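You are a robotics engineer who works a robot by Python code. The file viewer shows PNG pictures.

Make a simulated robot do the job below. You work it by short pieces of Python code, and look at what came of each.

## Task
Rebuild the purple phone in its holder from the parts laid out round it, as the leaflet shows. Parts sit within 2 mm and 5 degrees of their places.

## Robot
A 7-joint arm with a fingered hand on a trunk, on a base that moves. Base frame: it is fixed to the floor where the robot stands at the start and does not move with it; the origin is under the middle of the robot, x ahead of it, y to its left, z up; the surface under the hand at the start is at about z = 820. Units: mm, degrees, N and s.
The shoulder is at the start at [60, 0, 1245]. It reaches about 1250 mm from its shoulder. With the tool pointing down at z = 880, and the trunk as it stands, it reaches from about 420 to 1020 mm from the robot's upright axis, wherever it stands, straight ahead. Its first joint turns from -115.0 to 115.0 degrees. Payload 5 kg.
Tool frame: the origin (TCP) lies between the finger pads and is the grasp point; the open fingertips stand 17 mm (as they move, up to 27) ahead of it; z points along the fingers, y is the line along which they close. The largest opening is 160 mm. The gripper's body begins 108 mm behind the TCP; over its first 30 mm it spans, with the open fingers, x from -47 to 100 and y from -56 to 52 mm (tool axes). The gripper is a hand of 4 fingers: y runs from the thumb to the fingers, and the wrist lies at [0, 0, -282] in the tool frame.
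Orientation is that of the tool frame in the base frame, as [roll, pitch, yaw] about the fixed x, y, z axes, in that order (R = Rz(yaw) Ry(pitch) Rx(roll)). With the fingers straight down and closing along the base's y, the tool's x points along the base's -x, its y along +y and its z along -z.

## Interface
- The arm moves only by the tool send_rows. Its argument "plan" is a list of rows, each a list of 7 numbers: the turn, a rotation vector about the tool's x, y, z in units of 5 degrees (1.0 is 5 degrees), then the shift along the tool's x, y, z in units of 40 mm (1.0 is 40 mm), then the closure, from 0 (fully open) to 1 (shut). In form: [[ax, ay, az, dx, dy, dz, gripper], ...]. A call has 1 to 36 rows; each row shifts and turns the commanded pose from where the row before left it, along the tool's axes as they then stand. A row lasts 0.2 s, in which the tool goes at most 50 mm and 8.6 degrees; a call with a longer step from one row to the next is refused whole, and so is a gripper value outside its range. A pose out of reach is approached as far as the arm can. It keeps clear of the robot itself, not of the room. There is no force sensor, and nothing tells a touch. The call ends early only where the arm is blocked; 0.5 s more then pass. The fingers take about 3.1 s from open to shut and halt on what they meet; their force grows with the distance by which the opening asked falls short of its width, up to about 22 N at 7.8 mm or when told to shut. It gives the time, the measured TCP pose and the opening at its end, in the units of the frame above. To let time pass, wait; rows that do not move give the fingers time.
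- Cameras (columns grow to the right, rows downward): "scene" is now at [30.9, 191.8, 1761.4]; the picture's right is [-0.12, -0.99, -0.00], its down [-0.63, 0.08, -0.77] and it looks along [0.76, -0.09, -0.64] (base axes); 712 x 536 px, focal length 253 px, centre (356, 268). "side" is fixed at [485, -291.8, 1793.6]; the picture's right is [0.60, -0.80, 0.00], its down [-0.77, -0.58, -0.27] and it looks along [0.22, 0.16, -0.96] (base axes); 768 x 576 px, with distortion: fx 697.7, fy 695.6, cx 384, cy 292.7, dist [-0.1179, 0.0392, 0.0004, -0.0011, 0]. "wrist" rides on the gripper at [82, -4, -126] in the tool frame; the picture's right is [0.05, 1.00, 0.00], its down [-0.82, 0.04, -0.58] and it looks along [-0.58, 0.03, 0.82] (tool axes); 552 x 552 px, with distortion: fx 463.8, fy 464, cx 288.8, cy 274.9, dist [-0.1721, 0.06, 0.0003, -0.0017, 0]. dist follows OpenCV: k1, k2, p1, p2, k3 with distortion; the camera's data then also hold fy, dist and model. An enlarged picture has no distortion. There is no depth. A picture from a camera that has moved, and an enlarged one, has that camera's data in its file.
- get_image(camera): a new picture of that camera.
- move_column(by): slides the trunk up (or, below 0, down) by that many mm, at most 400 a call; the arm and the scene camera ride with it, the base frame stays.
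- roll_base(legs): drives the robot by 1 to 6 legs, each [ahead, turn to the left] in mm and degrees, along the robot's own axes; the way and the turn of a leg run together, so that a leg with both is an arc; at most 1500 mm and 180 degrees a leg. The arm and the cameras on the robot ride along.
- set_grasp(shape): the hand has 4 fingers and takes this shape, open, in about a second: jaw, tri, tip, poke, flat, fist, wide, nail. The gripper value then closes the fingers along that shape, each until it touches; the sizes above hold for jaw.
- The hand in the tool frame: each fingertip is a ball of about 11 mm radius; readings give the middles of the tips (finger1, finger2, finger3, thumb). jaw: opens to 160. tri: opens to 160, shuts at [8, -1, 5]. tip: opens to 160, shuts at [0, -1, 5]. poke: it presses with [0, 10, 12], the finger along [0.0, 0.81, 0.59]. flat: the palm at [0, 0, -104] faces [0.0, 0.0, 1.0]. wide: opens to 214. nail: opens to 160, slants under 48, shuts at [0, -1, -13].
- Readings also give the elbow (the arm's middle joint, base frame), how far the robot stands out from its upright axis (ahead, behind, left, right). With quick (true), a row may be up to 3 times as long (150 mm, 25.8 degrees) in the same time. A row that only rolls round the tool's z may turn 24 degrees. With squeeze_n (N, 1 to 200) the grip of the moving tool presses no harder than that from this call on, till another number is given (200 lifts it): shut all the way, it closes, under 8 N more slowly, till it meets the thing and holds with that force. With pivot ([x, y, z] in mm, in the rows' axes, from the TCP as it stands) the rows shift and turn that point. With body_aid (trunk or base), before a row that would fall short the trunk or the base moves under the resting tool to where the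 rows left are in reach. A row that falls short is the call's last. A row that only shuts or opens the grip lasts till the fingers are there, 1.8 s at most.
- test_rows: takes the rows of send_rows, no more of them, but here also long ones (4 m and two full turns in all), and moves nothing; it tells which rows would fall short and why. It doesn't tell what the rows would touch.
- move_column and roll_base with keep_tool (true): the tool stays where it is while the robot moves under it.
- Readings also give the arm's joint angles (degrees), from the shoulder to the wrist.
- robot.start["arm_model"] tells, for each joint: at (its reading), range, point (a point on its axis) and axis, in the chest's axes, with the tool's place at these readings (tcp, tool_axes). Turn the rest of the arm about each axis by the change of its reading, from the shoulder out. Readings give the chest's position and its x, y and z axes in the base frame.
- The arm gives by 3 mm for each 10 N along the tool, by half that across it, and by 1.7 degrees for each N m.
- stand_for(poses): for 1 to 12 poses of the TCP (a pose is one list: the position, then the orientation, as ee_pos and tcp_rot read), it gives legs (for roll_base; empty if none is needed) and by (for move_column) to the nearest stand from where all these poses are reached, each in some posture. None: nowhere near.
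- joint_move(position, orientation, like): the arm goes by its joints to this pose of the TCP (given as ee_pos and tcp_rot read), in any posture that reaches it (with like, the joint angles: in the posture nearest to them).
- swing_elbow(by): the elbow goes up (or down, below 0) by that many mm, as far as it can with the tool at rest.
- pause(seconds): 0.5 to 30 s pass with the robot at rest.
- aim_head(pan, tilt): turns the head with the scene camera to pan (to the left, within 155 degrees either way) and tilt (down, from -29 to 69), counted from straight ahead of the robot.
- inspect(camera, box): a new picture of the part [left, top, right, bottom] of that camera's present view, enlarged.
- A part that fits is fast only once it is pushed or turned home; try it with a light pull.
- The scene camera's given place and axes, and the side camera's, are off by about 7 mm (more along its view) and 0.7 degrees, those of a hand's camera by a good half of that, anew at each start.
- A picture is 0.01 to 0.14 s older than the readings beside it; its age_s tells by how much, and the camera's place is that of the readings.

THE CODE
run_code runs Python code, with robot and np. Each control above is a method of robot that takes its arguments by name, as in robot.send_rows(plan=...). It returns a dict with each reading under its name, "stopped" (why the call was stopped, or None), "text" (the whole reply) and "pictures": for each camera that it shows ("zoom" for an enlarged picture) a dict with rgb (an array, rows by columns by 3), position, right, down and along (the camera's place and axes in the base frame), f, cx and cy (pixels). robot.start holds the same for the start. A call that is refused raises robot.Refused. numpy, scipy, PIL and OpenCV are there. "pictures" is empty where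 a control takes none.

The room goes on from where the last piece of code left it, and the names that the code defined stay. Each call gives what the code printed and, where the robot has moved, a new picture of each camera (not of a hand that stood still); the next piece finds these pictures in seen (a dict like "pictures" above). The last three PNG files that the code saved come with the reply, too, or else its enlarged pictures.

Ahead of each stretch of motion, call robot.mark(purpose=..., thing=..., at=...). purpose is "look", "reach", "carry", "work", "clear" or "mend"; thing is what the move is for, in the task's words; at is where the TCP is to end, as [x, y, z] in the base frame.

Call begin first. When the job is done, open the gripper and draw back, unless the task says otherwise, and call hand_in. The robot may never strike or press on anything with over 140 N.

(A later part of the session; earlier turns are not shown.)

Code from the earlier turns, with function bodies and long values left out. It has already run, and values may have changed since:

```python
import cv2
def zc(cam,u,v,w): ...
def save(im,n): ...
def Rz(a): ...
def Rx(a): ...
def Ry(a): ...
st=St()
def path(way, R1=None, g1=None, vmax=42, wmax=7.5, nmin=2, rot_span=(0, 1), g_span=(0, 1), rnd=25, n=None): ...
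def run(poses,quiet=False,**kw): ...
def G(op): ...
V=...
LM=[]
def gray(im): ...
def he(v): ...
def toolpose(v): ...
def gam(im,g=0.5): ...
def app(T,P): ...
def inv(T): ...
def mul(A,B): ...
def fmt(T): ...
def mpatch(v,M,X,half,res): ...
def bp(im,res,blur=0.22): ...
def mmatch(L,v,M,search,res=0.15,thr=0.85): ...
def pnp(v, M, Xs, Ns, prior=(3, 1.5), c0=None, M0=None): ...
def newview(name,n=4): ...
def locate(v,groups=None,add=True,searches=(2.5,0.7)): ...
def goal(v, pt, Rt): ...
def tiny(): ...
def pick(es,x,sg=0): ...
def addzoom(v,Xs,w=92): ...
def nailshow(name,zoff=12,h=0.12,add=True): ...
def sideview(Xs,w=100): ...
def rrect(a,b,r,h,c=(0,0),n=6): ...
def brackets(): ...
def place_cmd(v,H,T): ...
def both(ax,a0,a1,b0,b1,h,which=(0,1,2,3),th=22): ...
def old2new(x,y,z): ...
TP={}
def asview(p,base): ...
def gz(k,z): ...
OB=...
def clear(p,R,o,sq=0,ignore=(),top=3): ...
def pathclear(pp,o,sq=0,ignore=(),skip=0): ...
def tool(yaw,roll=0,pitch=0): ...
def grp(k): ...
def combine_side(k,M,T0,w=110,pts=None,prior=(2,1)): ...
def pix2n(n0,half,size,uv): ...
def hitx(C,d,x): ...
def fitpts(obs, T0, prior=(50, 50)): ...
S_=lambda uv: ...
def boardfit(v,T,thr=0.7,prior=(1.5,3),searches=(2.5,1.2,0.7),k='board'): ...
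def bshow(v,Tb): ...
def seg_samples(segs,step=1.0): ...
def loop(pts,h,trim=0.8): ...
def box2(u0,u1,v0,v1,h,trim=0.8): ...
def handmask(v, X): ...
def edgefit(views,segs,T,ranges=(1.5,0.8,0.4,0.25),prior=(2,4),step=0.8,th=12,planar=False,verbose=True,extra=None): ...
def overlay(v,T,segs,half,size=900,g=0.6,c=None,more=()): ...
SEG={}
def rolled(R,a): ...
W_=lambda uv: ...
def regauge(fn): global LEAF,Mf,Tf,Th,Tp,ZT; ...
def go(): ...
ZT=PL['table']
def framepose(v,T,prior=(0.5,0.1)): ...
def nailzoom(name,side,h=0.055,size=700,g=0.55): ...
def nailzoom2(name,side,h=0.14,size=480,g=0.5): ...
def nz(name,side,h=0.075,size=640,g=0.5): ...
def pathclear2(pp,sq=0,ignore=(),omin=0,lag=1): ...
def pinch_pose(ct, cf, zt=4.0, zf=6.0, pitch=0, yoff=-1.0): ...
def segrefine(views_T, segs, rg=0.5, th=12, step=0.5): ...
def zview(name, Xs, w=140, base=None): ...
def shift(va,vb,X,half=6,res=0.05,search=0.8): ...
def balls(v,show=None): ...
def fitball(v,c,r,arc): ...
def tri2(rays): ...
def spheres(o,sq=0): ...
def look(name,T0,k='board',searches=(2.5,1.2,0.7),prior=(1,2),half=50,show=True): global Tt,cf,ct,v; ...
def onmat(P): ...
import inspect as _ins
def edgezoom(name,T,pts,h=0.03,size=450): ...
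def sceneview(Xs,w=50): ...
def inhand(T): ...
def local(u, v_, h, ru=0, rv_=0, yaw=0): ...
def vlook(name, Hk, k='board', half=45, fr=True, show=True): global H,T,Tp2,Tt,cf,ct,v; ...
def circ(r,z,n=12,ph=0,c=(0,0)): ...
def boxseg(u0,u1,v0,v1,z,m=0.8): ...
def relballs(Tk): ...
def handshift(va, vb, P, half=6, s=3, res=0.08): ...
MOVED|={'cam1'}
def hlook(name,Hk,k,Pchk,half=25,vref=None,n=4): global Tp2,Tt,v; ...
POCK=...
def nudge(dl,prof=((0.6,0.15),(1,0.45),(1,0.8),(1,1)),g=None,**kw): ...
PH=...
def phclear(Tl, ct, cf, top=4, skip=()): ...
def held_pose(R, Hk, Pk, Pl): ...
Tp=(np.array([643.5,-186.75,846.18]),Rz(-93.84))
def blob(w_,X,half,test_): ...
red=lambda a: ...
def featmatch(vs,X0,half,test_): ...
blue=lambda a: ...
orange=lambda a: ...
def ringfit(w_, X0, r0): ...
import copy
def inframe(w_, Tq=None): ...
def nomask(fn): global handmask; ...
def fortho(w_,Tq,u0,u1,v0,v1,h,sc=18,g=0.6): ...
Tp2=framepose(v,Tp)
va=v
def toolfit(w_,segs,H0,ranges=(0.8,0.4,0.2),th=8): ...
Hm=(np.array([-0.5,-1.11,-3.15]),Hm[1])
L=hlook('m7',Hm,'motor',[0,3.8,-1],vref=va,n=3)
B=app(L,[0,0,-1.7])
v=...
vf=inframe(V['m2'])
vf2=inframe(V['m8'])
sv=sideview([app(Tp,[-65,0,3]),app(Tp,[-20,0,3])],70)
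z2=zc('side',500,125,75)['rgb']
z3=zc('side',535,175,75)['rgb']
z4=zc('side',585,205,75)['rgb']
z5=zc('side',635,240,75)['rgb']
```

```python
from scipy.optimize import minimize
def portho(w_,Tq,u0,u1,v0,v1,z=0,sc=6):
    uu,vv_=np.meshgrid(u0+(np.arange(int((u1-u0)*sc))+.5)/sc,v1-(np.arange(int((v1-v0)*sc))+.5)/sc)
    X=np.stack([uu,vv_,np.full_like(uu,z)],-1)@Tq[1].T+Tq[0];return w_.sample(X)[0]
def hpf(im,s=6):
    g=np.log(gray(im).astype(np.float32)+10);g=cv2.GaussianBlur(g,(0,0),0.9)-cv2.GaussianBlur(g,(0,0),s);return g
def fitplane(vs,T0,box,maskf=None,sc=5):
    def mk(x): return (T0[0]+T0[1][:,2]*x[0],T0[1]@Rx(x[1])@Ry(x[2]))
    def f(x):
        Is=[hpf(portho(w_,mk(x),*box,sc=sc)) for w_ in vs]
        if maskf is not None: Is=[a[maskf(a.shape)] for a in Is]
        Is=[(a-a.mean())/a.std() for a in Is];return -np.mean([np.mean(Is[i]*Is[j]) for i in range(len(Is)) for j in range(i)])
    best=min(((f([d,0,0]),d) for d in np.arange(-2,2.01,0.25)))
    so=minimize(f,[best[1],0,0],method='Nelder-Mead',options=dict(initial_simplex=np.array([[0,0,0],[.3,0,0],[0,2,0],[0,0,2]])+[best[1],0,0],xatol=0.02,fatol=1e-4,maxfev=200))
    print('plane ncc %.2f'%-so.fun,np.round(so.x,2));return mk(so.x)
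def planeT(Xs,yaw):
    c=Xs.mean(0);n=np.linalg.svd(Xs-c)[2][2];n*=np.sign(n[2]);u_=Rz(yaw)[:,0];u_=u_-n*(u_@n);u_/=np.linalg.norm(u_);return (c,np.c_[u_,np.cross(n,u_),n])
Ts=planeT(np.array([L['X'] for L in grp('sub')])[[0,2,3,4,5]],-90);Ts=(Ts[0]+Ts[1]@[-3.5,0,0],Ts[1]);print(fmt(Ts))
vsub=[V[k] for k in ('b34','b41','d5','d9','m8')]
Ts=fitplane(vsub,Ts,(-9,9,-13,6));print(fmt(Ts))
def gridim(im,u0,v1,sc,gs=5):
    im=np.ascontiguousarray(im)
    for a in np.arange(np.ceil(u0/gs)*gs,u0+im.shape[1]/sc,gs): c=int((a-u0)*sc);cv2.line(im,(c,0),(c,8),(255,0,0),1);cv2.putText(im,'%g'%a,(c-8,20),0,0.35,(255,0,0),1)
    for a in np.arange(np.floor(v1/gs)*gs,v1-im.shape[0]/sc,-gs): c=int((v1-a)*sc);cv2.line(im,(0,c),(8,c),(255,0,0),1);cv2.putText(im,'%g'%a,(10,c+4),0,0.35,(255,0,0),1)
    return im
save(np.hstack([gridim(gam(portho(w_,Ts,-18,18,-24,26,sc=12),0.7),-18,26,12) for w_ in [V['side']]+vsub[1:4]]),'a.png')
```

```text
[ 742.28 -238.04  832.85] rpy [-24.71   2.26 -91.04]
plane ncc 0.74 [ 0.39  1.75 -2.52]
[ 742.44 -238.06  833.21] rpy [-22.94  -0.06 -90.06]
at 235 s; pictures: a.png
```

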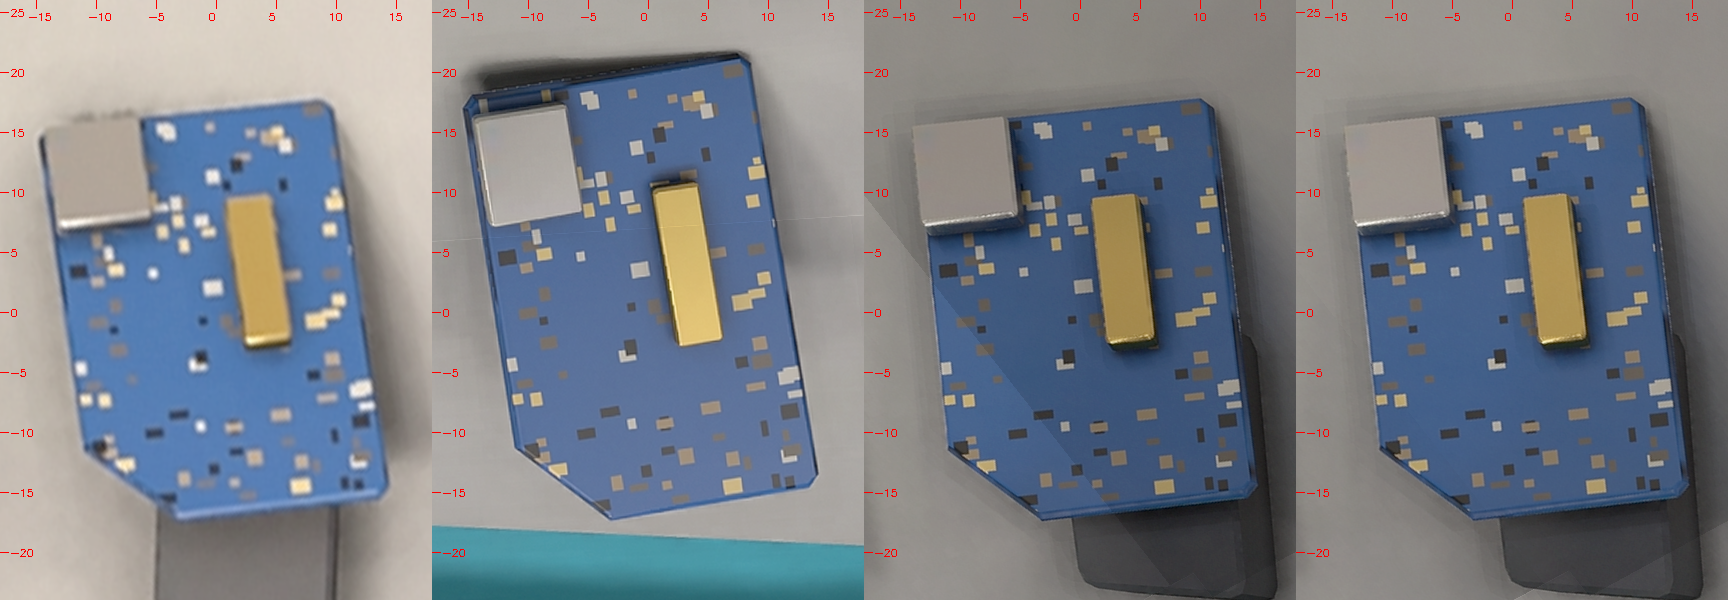

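```python
T0=(Ts[0]+Ts[1]@[0,-8,0],Ts[1]@Rx(-7)@Ry(1.5));T0=(T0[0]+T0[1]@[0,8,0],T0[1])
vsub=[V[k] for k in ('b41','d9','m8','m1','side')]
mk_=lambda sh:np.ones(sh,bool)
Ts=fitplane(vsub,T0,(-9,9,-13,16),sc=3);Ts=fitplane(vsub,Ts,(-9,9,-13,16),sc=6);print(fmt(Ts))
save(np.hstack([gridim(gam(portho(w_,Ts,-18,18,-24,26,sc=12),0.7),-18,26,12) for w_ in [V['side'],V['b41'],V['d9'],V['m1']]]),'a.png')
```

```text
plane ncc 0.71 [ 0.74  5.44 -1.67]
plane ncc 0.57 [-0.03 -0.04 -0.05]
[ 742.36 -238.08  832.95] rpy [-24.55  -0.32 -90.09]
at 235 s; pictures: a.png
```

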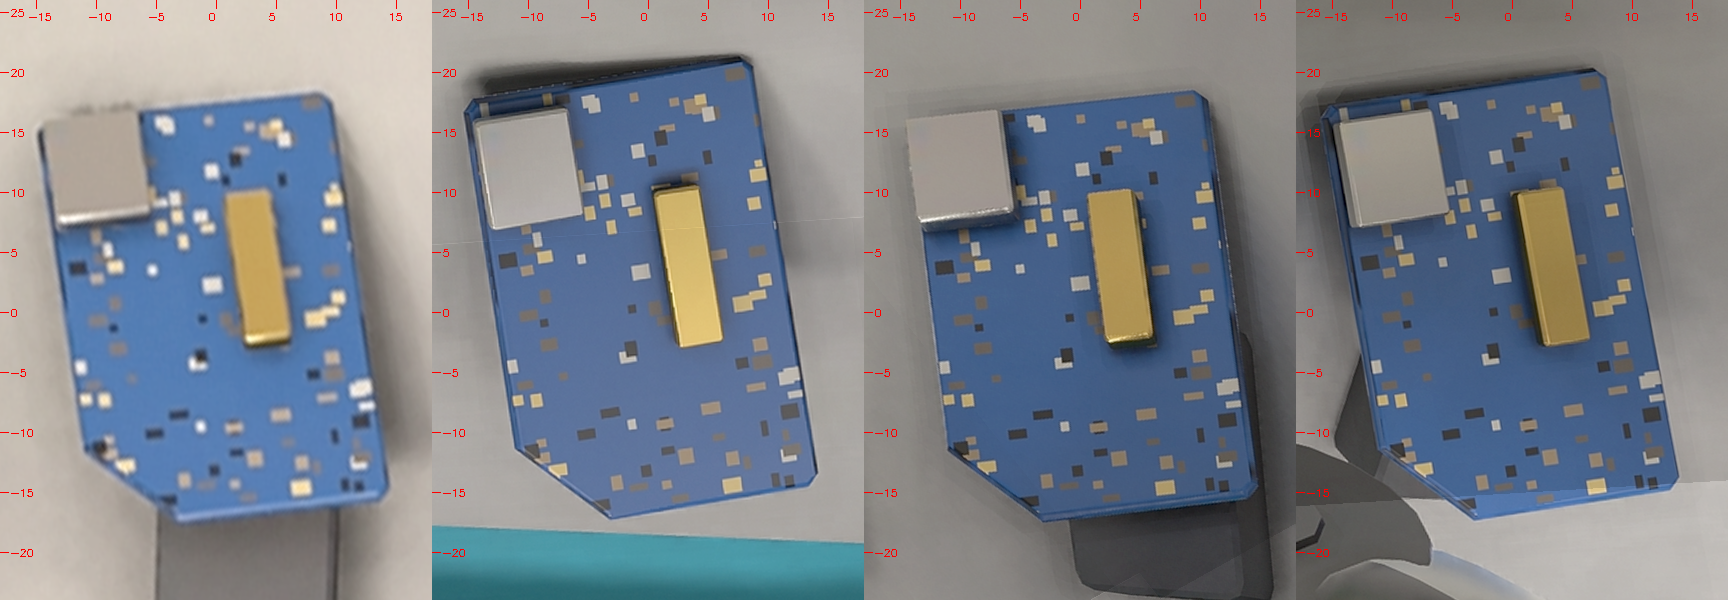

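```python
vv4=[V['side'],V['b41'],V['d9'],V['m1']]
F_=[[(276,125),(268,101),(284,124),(260,108)],[(211,171),(205,151),(218,169),(200,157)],[(301,488),(300,486),(299,488),(300,487)],[(152,270),(149,259),(156,269),(146,262)],[(329,225),(322,203),(339,224),(316,210)],[(104,400),(104,400),(103,400),(104,400)]]
Xs=[]
for fs in F_:
    X,e=tri2([(w_.C,app(Ts,np.array([-18+(a+.5)/12,26-(b+.5)/12,0]))-w_.C) for w_,(a,b) in zip(vv4,fs)]);Xs.append(X);print(np.round(X-[0,0,ZT],2),e)
Ts=planeT(np.array(Xs),-83);print(fmt(Ts))
Ts=fitplane(vv4,Ts,(-8,8,-14,14),sc=6);print(fmt(Ts))
save(np.hstack([gridim(gam(portho(w_,Ts,-18,18,-24,24,sc=13),0.7),-18,24,13) for w_ in vv4]),'a.png')
```

```text
[ 757.12 -243.02    4.  ] [0.06, 0.03, 0.03, 0.04]
[ 753.54 -237.64    6.04] [0.04, 0.04, 0.04, 0.02]
[ 729.01 -245.07   18.72] [0.07, 0.06, 0.12, 0.03]
[ 745.78 -232.73   10.24] [0.02, 0.01, 0.01, 0.01]
[ 749.4  -247.55    7.72] [0.08, 0.07, 0.13, 0.05]
[ 735.68 -228.74   15.69] [0.02, 0.02, 0.05, 0.01]
[ 745.09 -239.12  830.69] rpy [-27.5    4.45 -85.31]
plane ncc 0.51 [ 0.08  0.12 -0.08]
[ 745.13 -239.13  830.77] rpy [-27.38   4.38 -85.28]
at 235 s; pictures: a.png
```

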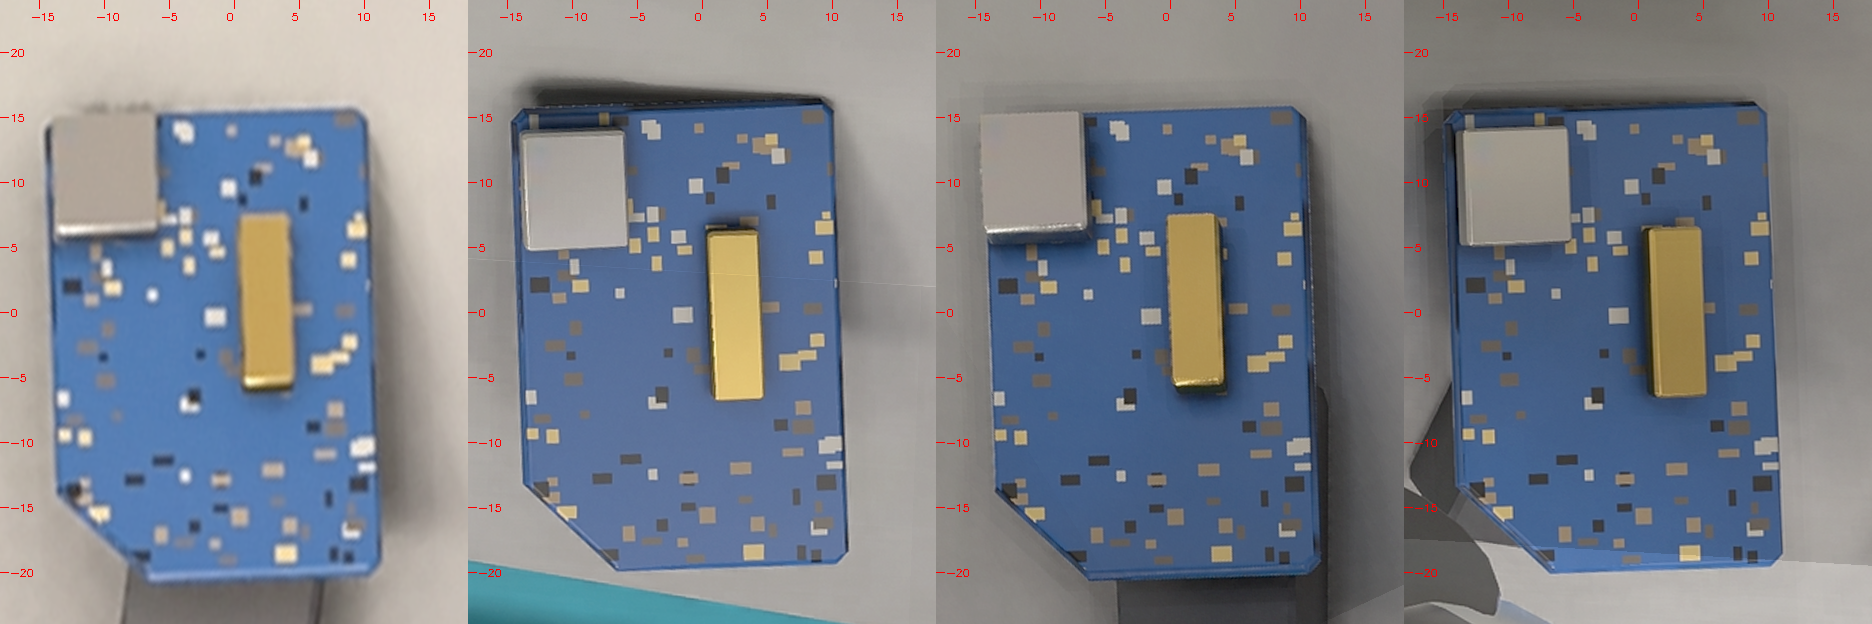

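```python
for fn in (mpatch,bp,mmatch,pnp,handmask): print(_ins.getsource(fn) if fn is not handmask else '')
print(grp('board')[0])
tiny()
```

```text
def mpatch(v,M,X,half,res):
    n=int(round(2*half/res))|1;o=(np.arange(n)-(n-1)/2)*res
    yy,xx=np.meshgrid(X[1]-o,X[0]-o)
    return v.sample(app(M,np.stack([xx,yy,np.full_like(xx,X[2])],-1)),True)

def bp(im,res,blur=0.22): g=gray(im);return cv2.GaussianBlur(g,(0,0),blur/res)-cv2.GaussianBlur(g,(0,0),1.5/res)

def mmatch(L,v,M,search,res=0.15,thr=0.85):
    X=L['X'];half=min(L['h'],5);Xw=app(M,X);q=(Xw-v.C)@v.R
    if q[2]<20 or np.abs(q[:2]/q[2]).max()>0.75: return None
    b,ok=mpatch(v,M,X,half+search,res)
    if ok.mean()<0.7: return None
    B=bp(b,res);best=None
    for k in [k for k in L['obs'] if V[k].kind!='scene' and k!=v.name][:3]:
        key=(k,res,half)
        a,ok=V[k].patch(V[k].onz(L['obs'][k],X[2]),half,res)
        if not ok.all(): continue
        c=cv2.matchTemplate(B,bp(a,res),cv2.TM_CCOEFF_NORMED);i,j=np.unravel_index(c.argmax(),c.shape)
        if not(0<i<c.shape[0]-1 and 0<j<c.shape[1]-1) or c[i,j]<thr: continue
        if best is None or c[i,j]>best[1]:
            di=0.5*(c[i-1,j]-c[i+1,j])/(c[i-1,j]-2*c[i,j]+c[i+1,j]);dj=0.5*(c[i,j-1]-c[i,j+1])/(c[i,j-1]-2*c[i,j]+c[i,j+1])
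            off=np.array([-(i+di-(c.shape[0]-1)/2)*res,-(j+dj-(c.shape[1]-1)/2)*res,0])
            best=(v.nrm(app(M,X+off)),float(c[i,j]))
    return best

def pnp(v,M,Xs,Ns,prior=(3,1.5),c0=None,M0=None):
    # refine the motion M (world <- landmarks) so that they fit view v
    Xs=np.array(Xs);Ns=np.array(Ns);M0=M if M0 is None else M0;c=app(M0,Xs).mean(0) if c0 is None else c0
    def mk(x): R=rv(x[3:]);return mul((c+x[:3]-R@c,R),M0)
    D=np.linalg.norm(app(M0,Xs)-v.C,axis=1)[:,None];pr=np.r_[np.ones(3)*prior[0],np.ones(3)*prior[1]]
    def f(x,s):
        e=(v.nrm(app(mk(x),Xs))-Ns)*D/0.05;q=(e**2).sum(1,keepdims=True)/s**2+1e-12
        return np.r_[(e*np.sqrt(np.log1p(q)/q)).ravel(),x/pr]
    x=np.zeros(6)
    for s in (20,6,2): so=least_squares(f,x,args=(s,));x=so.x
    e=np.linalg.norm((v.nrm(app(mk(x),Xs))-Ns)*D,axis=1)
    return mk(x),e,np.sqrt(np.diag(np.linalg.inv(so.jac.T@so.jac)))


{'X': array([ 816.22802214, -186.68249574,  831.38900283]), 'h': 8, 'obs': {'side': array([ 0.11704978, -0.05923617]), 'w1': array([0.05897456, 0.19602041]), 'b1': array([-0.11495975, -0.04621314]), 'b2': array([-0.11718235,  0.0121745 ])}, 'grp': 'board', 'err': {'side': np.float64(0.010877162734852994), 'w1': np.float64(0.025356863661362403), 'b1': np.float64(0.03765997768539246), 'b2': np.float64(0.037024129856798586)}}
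at 235 s; pictures: t.png
```

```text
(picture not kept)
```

```python
def newpart(k,Tk,refs,box,half=2.2,n=60,excl=(),mind=2.0):
    global LM
    LM=[L for L in LM if L['grp']!=k];TP[k]=(np.zeros(3),np.eye(3));M=inv(Tk);names=[]
    for i,w_ in enumerate(refs):
        w2=copy.copy(w_);w2.C=app(M,w_.C);w2.R=M[1]@w_.R;w2.name='%s_r%d'%(k,i);V[w2.name]=w2;names.append(w2.name)
    g=gray(portho(refs[0],Tk,*box,sc=8)).astype(np.float32)
    for c,r_ in cv2.goodFeaturesToTrack(cv2.GaussianBlur(g,(0,0),1.5),n,0.01,mind*8,blockSize=9)[:,0]:
        X=np.array([box[0]+(c+.5)/8,box[3]-(r_+.5)/8,0])
        if any(e[0]-half<X[0]<e[1]+half and e[2]-half<X[1]<e[3]+half for e in excl): continue
        LM.append(dict(X=X,h=half,obs={nm:V[nm].nrm(X) for nm in names},grp=k))
    MOVED.add(k);print(k,len(grp(k)),'landmarks')
Tsub=mul(Ts,local(-1.7,-2.0,0,0,0,1.9));print(fmt(Tsub))
newpart('sub',Tsub,[V['d9'],V['m1'],V['b41']],(-11,11,-16.5,16.5),half=2.0,excl=[(-12,-4.5,8,18),(2.5,6,-4,9)])
SEG['sub']=boxseg(-12.15,12.15,-17.75,17.75,-0.1,1)[1:3]+[(np.array([-12.15,16.7,-.1]),np.array([-12.15,-10.8,-.1])),(np.array([-11.6,-11.7,-.1]),np.array([-5.9,-17.3,-.1])),(np.array([-4.8,-17.75,-.1]),np.array([11.1,-17.75,-.1]))]+boxseg(2.3,6.1,-4.3,8.7,1.0,0.4)
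T=boardfit(V['m8'],Tsub,k='sub',thr=0.6);print(fmt(T));T=boardfit(V['b34'],Tsub,k='sub',thr=0.6);print(fmt(T))
print(np.round(app(Tsub,np.array([[12.2,17.8,-0.9],[-12.2,17.8,-0.9],[12.2,-17.8,-0.9]]))-[0,0,ZT],2))
Xk=np.array([L['X'] for L in grp('spk')]);Tk=planeT(Xk,-92);print(fmt(Tk))
vk=[V['side'],V['b41'],V['d1'],V['d9'],V['m1']]
vk[3]=V['c5'];vk[4]=V['b34']
save(np.hstack([gridim(gam(portho(w_,Tk,-20,20,-24,24,sc=10),0.6),-20,24,10) for w_ in vk]),'a.png')
save(np.hstack([overlay(w_,Tsub,SEG['sub'],24,600) for w_ in (V['m8'],V['b34'],V['m2'])]),'b.png')
```

```text
[ 743.22 -237.65  831.82] rpy [-27.24   5.25 -83.58]
sub 36 landmarks
  n=36 good=36 med=0.041 sd [0.05 0.07 0.16 0.1  0.08 0.05]
[ 743.18 -237.74  831.89] rpy [-27.23   5.31 -83.61]
  n=36 good=33 med=0.044 sd [0.2  0.05 0.16 0.16 0.2  0.11]
[ 743.18 -237.67  831.74] rpy [-27.13   5.34 -83.63]
[[ 759.81 -247.19    1.5 ]
 [ 757.09 -223.04    3.73]
 [ 728.52 -252.21   17.72]]
[ 734.92 -283.59  831.08] rpy [  1.89 -35.6  -93.1 ]
at 235 s; pictures: a.png, b.png
```

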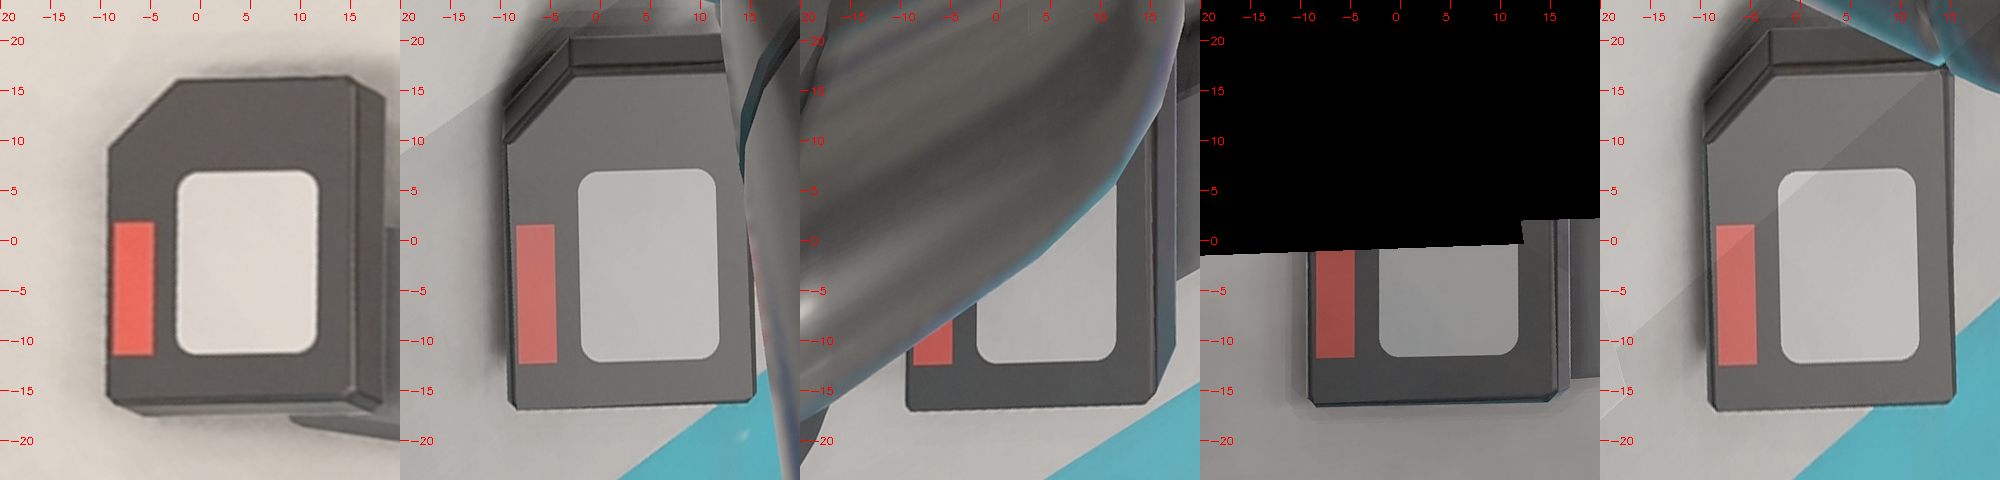

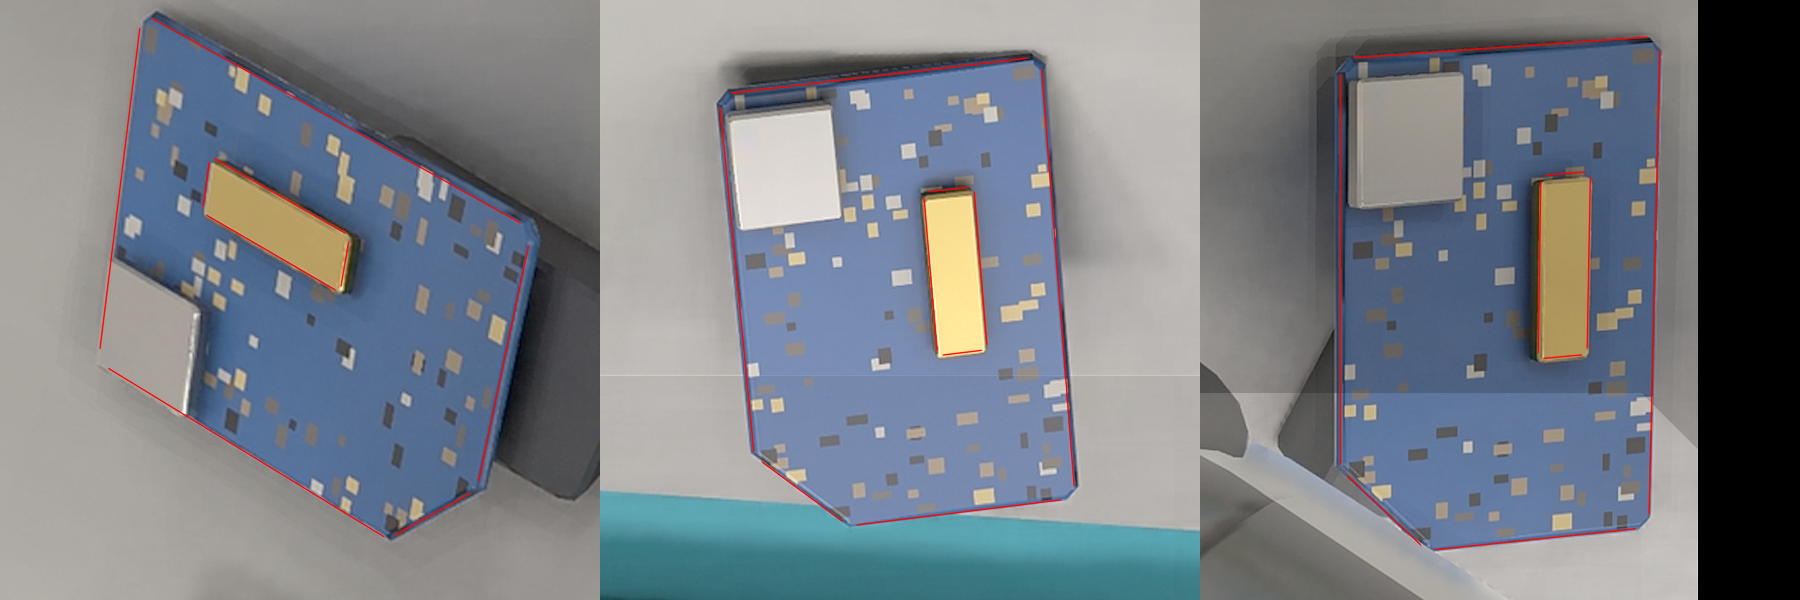

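```python
Tspk=mul(Tk,local(3.0,0.2,0,0,0,1.0))
SEG['spk']=boxseg(-2.4-3.0+0.3,11.7-3.0,-11.8,7.0,0.0,2.0)+boxseg(-11.5,-7.6,-12.0,1.6,0,0.4)
Tspk=nomask(lambda:edgefit([V['side'],V['b34'],V['c5'],V['d1']],SEG['spk'],Tspk,ranges=(1,0.5,0.3),prior=(2,4),step=0.5));print(fmt(Tspk))
def boxdist(P,Tq,a,b,z0,z1):
    q=app(inv(Tq),P);return np.linalg.norm([max(abs(q[0])-a,0),max(abs(q[1])-b,0),max(q[2]-z1,z0-q[2],0)])
def chain(ct,cf):
    S=[]
    for w in np.linspace(0,1,8): S+=[('t',np.array(ct)+np.array([0,-0.96,-0.28])*22*w,13+1.4*w),('f',np.array(cf)+np.array([0,0.944,-0.33])*24*w,11+0.5*w)]
    for w in np.linspace(0.15,1,6): S+=[('t2',np.array(ct)+np.array([0,-21.1,-6.2])+np.array([0,-22,-22])*w,14.4),('f2',np.array(cf)+np.array([0,22.7,-8])+np.array([0,20,-17])*w,12)]
    return S
def plate_pinch(Tq,a,vp,R,sf_target,th=0.9,flip=False):
    # tool position so that the finger's nail edge crosses the face at -u (or +u if flip) at sf along the nail
    sg=1 if flip else -1
    E=app(Tq,[sg*a,vp,-th/2]);p=E-R@np.array([sf_target,a,-1.8])
    Tl=mul(inv((p,R)),Tq);A=app(Tl,[-sg*a,vp,-th/2]);D=Tl[1][:,1];t=(-2.0-A[2])/D[2];st_=(A+D*t)[0]
    ct_=np.array([0,-a-9,-13.4]);cf_=np.array([0,a+7.2,-11.3])
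    dl=[app(inv(Tl),c)[2] for c in (ct_,cf_)]
    return p,st_,vp+t,dl,ct_,cf_
for vp in (0,-3,-5):
  for ro in (5.2,4):
    for pit in (0,8,14):
        R_=tool(5.5,ro,pit)
        p,st_,vt,dl,ct_,cf_=plate_pinch(Tsub,12.2,vp,R_,0.0)
        c=min((round(boxdist(app((p,R_),c_),Tspk,12.3,16.6,-3.8,0)-r_,1),nm) for nm,c_,r_ in chain(ct_-[0,2,0],cf_+[0,2,0]))
        ang=np.degrees(np.arcsin((R_.T@Tsub[1][:,1])[2]))
        print(vp,ro,pit,np.round(p-[0,0,ZT],1),'cross %.0f s_t %.1f v_t %.1f'%(ang,st_,vt),np.round(dl,1),c)
save(np.hstack([overlay(w_,Tspk,SEG['spk']+boxseg(-12.3,12.3,-16.6,16.6,-0.3)+boxseg(-12.3,12.3,-16.6,16.6,-3.8),24,600) for w_ in (V['side'],V['b34'],V['d1'])]),'a.png')
```

```text
edgefit n [158, 158, 101, 77] inl [140, 88, 73, 62] sd [0.02 0.01 0.03 0.12 0.21 0.11]
[ 735.05 -285.97  833.06] rpy [ -0.47 -35.57 -91.84]
0 5.2 0 [ 742.8 -237.5    9.3] cross 27 s_t 0.0 v_t -0.5 [9.6 8. ] (np.float64(-2.7), 't')
0 5.2 8 [ 742.6 -237.5    9.4] cross 19 s_t 0.1 v_t -0.5 [10.3  8.6] (np.float64(-2.6), 't')
0 5.2 14 [ 742.4 -237.5    9.4] cross 13 s_t 0.2 v_t -0.6 [10.6  8.8] (np.float64(-2.7), 't')
0 4 0 [ 742.8 -237.6    9.6] cross 27 s_t 1.0 v_t -1.6 [10.3  7.9] (np.float64(-1.5), 't')
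0 4 8 [ 742.6 -237.6    9.6] cross 19 s_t 1.5 v_t -2.0 [10.9  8.4] (np.float64(-1.5), 't')
0 4 14 [ 742.4 -237.6    9.6] cross 13 s_t 2.1 v_t -2.7 [11.2  8.7] (np.float64(-1.6), 't')
-3 5.2 0 [ 740.2 -237.9   10.7] cross 27 s_t 0.0 v_t -3.5 [9.6 8. ] (np.float64(-1.9), 't')
-3 5.2 8 [ 739.9 -237.9   10.7] cross 19 s_t 0.1 v_t -3.5 [10.3  8.6] (np.float64(-1.8), 't')
-3 5.2 14 [ 739.7 -238.    10.8] cross 13 s_t 0.2 v_t -3.6 [10.6  8.8] (np.float64(-1.9), 't')
-3 4 0 [ 740.2 -238.    11. ] cross 27 s_t 1.0 v_t -4.6 [10.3  7.9] (np.float64(-0.7), 't')
-3 4 8 [ 739.9 -238.    11. ] cross 19 s_t 1.5 v_t -5.0 [10.9  8.4] (np.float64(-0.7), 't')
-3 4 14 [ 739.7 -238.    11. ] cross 13 s_t 2.1 v_t -5.7 [11.2  8.7] (np.float64(-0.8), 't')
-5 5.2 0 [ 738.4 -238.2   11.6] cross 27 s_t 0.0 v_t -5.5 [9.6 8. ] (np.float64(-1.3), 't')
-5 5.2 8 [ 738.2 -238.2   11.6] cross 19 s_t 0.1 v_t -5.5 [10.3  8.6] (np.float64(-1.3), 't')
-5 5.2 14 [ 738.  -238.3   11.7] cross 13 s_t 0.2 v_t -5.6 [10.6  8.8] (np.float64(-1.4), 't')
-5 4 0 [ 738.4 -238.3   11.9] cross 27 s_t 1.0 v_t -6.6 [10.3  7.9] (np.float64(-0.2), 't')
-5 4 8 [ 738.2 -238.3   11.9] cross 19 s_t 1.5 v_t -7.0 [10.9  8.4] (np.float64(-0.1), 't')
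-5 4 14 [ 738.  -238.3   11.9] cross 13 s_t 2.1 v_t -7.7 [11.2  8.7] (np.float64(-0.3), 't')
at 235 s; pictures: a.png
```

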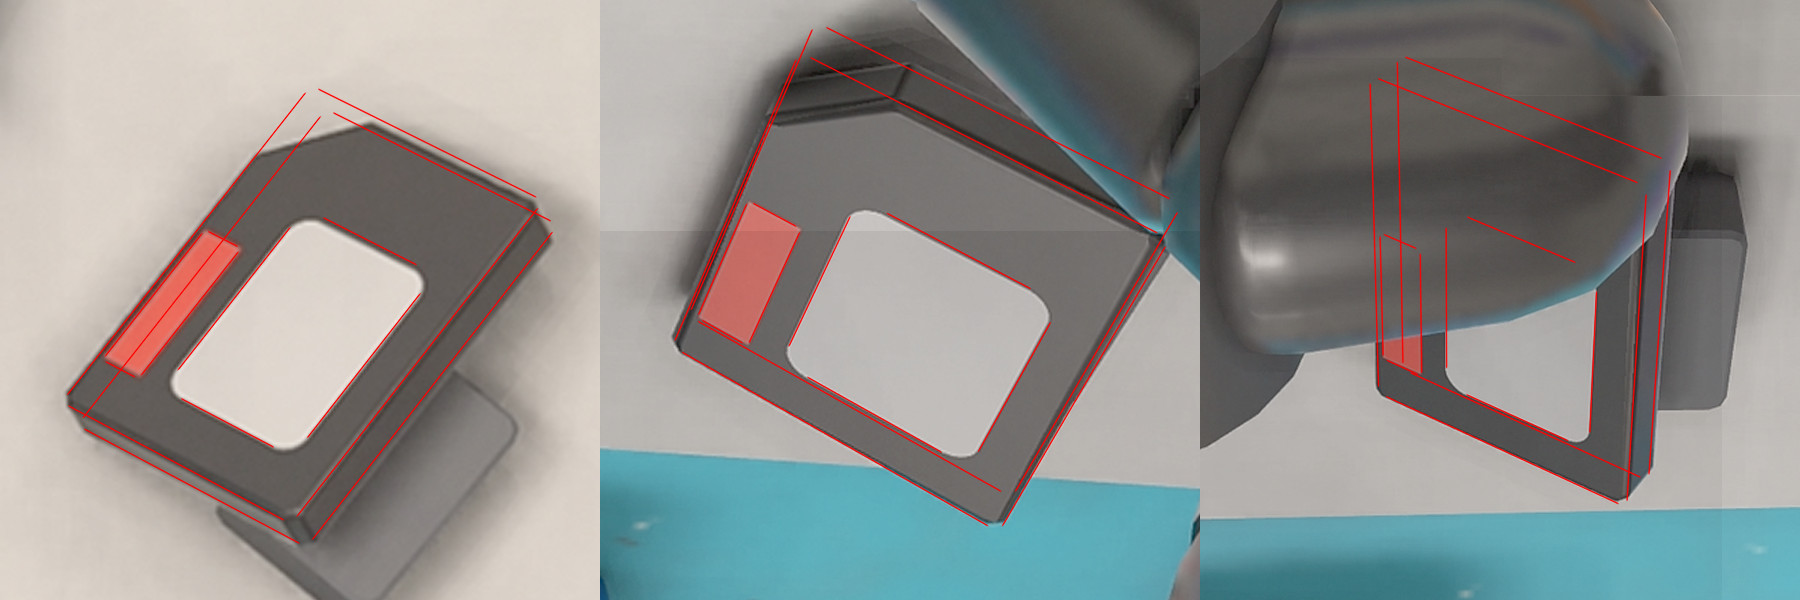

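```python
import types
from PIL import Image
import dis
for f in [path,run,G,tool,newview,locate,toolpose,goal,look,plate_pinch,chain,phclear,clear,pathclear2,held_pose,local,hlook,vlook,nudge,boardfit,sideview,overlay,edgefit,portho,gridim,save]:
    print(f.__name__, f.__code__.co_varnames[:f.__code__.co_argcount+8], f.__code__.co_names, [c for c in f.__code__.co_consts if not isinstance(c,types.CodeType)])
a=robot.get_image(camera='side')['pictures']['side']['rgb']
b=robot.get_image(camera='wrist')['pictures']['wrist']['rgb']
Image.fromarray(a).resize((1152,864),Image.LANCZOS).save('a.png'); Image.fromarray(b).resize((828,828),Image.LANCZOS).save('b.png')
```

```text
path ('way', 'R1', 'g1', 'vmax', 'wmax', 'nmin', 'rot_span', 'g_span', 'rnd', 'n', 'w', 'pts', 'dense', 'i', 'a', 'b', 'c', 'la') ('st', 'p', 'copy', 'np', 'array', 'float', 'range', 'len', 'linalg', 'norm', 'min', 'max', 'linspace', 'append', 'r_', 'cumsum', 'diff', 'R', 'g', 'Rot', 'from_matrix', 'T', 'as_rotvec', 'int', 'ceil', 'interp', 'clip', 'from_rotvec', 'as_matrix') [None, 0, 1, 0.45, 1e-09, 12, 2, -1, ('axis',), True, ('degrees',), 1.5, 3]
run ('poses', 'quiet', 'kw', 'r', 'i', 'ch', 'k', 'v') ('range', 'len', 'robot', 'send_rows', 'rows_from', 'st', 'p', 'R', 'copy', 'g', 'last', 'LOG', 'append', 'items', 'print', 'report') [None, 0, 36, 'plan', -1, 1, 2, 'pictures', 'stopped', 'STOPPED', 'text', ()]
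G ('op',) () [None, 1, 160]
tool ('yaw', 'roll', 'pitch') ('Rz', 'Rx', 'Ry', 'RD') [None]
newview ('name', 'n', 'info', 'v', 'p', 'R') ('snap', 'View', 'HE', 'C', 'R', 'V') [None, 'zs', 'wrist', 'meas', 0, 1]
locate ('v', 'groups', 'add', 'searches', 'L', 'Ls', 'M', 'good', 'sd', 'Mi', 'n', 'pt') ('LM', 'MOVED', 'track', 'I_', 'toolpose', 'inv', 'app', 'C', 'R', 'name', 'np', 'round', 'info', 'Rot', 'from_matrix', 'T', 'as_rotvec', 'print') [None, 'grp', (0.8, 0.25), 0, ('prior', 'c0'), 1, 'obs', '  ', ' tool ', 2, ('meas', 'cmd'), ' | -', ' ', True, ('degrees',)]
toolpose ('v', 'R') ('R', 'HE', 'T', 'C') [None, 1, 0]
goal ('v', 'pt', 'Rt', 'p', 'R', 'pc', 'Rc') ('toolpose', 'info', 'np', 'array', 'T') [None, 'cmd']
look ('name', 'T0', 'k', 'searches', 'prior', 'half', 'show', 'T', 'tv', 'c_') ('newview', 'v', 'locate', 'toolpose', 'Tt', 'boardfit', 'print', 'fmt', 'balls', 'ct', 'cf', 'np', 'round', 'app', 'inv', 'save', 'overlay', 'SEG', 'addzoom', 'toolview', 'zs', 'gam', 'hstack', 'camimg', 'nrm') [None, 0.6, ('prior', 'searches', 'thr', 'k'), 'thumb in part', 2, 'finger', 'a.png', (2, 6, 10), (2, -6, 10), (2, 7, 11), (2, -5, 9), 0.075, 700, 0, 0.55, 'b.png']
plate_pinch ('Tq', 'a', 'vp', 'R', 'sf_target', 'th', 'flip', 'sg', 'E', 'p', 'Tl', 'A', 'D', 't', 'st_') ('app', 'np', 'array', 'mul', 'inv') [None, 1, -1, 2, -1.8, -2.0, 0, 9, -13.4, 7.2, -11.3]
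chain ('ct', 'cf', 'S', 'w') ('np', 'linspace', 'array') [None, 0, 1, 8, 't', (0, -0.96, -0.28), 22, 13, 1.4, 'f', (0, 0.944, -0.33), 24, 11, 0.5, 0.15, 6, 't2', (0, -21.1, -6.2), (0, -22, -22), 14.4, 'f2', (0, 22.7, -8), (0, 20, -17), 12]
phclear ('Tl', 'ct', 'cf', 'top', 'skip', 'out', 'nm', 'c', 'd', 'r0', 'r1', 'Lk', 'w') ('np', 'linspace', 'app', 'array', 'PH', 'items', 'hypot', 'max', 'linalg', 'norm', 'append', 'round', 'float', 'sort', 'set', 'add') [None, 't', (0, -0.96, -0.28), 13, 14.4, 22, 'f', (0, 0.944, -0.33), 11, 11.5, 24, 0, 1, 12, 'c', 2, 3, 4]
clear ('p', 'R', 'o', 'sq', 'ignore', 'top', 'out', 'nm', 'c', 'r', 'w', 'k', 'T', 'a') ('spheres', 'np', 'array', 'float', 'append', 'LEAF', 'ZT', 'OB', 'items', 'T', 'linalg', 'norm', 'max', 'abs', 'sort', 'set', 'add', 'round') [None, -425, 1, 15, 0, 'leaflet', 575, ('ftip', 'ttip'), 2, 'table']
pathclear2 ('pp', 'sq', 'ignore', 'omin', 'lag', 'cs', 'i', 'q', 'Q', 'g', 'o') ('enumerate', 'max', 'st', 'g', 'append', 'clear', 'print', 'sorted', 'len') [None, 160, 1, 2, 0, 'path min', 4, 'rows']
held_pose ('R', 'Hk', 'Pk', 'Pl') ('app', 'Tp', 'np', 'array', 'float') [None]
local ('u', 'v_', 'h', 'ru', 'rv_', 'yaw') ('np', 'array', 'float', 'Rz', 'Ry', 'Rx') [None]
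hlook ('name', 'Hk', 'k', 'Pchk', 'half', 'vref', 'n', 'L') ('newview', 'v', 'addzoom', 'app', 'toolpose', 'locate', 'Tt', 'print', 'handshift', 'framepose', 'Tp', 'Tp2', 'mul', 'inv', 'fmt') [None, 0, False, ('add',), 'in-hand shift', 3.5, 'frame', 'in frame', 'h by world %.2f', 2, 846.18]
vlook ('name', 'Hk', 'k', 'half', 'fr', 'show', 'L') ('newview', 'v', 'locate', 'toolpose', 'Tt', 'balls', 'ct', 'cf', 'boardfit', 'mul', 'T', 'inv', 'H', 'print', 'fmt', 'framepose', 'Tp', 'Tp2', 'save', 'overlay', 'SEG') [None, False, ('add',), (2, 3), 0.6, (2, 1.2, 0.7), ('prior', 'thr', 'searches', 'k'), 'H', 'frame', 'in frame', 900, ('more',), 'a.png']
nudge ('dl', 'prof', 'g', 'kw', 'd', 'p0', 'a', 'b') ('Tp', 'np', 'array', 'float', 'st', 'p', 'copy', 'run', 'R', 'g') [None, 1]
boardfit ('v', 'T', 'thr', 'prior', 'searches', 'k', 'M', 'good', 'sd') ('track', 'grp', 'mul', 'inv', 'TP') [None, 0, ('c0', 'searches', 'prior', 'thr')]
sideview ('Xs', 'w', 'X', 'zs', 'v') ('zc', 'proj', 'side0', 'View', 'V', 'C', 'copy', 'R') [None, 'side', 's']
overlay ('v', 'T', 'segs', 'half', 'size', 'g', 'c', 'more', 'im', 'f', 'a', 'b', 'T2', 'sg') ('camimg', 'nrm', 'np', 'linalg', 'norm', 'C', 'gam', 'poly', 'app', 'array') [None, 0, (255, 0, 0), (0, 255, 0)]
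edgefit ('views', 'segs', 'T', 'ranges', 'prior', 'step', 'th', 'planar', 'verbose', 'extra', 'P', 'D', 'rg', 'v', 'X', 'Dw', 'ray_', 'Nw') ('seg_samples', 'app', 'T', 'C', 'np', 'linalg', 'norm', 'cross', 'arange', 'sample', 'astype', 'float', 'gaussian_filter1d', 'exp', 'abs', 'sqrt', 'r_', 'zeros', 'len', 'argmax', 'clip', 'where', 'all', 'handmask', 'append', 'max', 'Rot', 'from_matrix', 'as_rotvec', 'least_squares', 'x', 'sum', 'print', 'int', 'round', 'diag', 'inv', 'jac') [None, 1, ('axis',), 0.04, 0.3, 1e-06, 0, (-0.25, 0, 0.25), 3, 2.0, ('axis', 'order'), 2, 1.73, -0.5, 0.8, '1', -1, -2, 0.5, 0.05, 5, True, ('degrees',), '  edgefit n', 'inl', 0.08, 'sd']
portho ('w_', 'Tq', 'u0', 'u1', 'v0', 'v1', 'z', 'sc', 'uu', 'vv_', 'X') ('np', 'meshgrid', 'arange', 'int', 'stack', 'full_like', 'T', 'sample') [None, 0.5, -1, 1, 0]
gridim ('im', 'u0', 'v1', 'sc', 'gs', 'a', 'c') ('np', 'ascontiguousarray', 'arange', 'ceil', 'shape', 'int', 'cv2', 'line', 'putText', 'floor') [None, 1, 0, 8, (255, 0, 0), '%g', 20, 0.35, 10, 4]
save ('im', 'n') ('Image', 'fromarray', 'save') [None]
at 235 s; pictures: a.png, b.png
```

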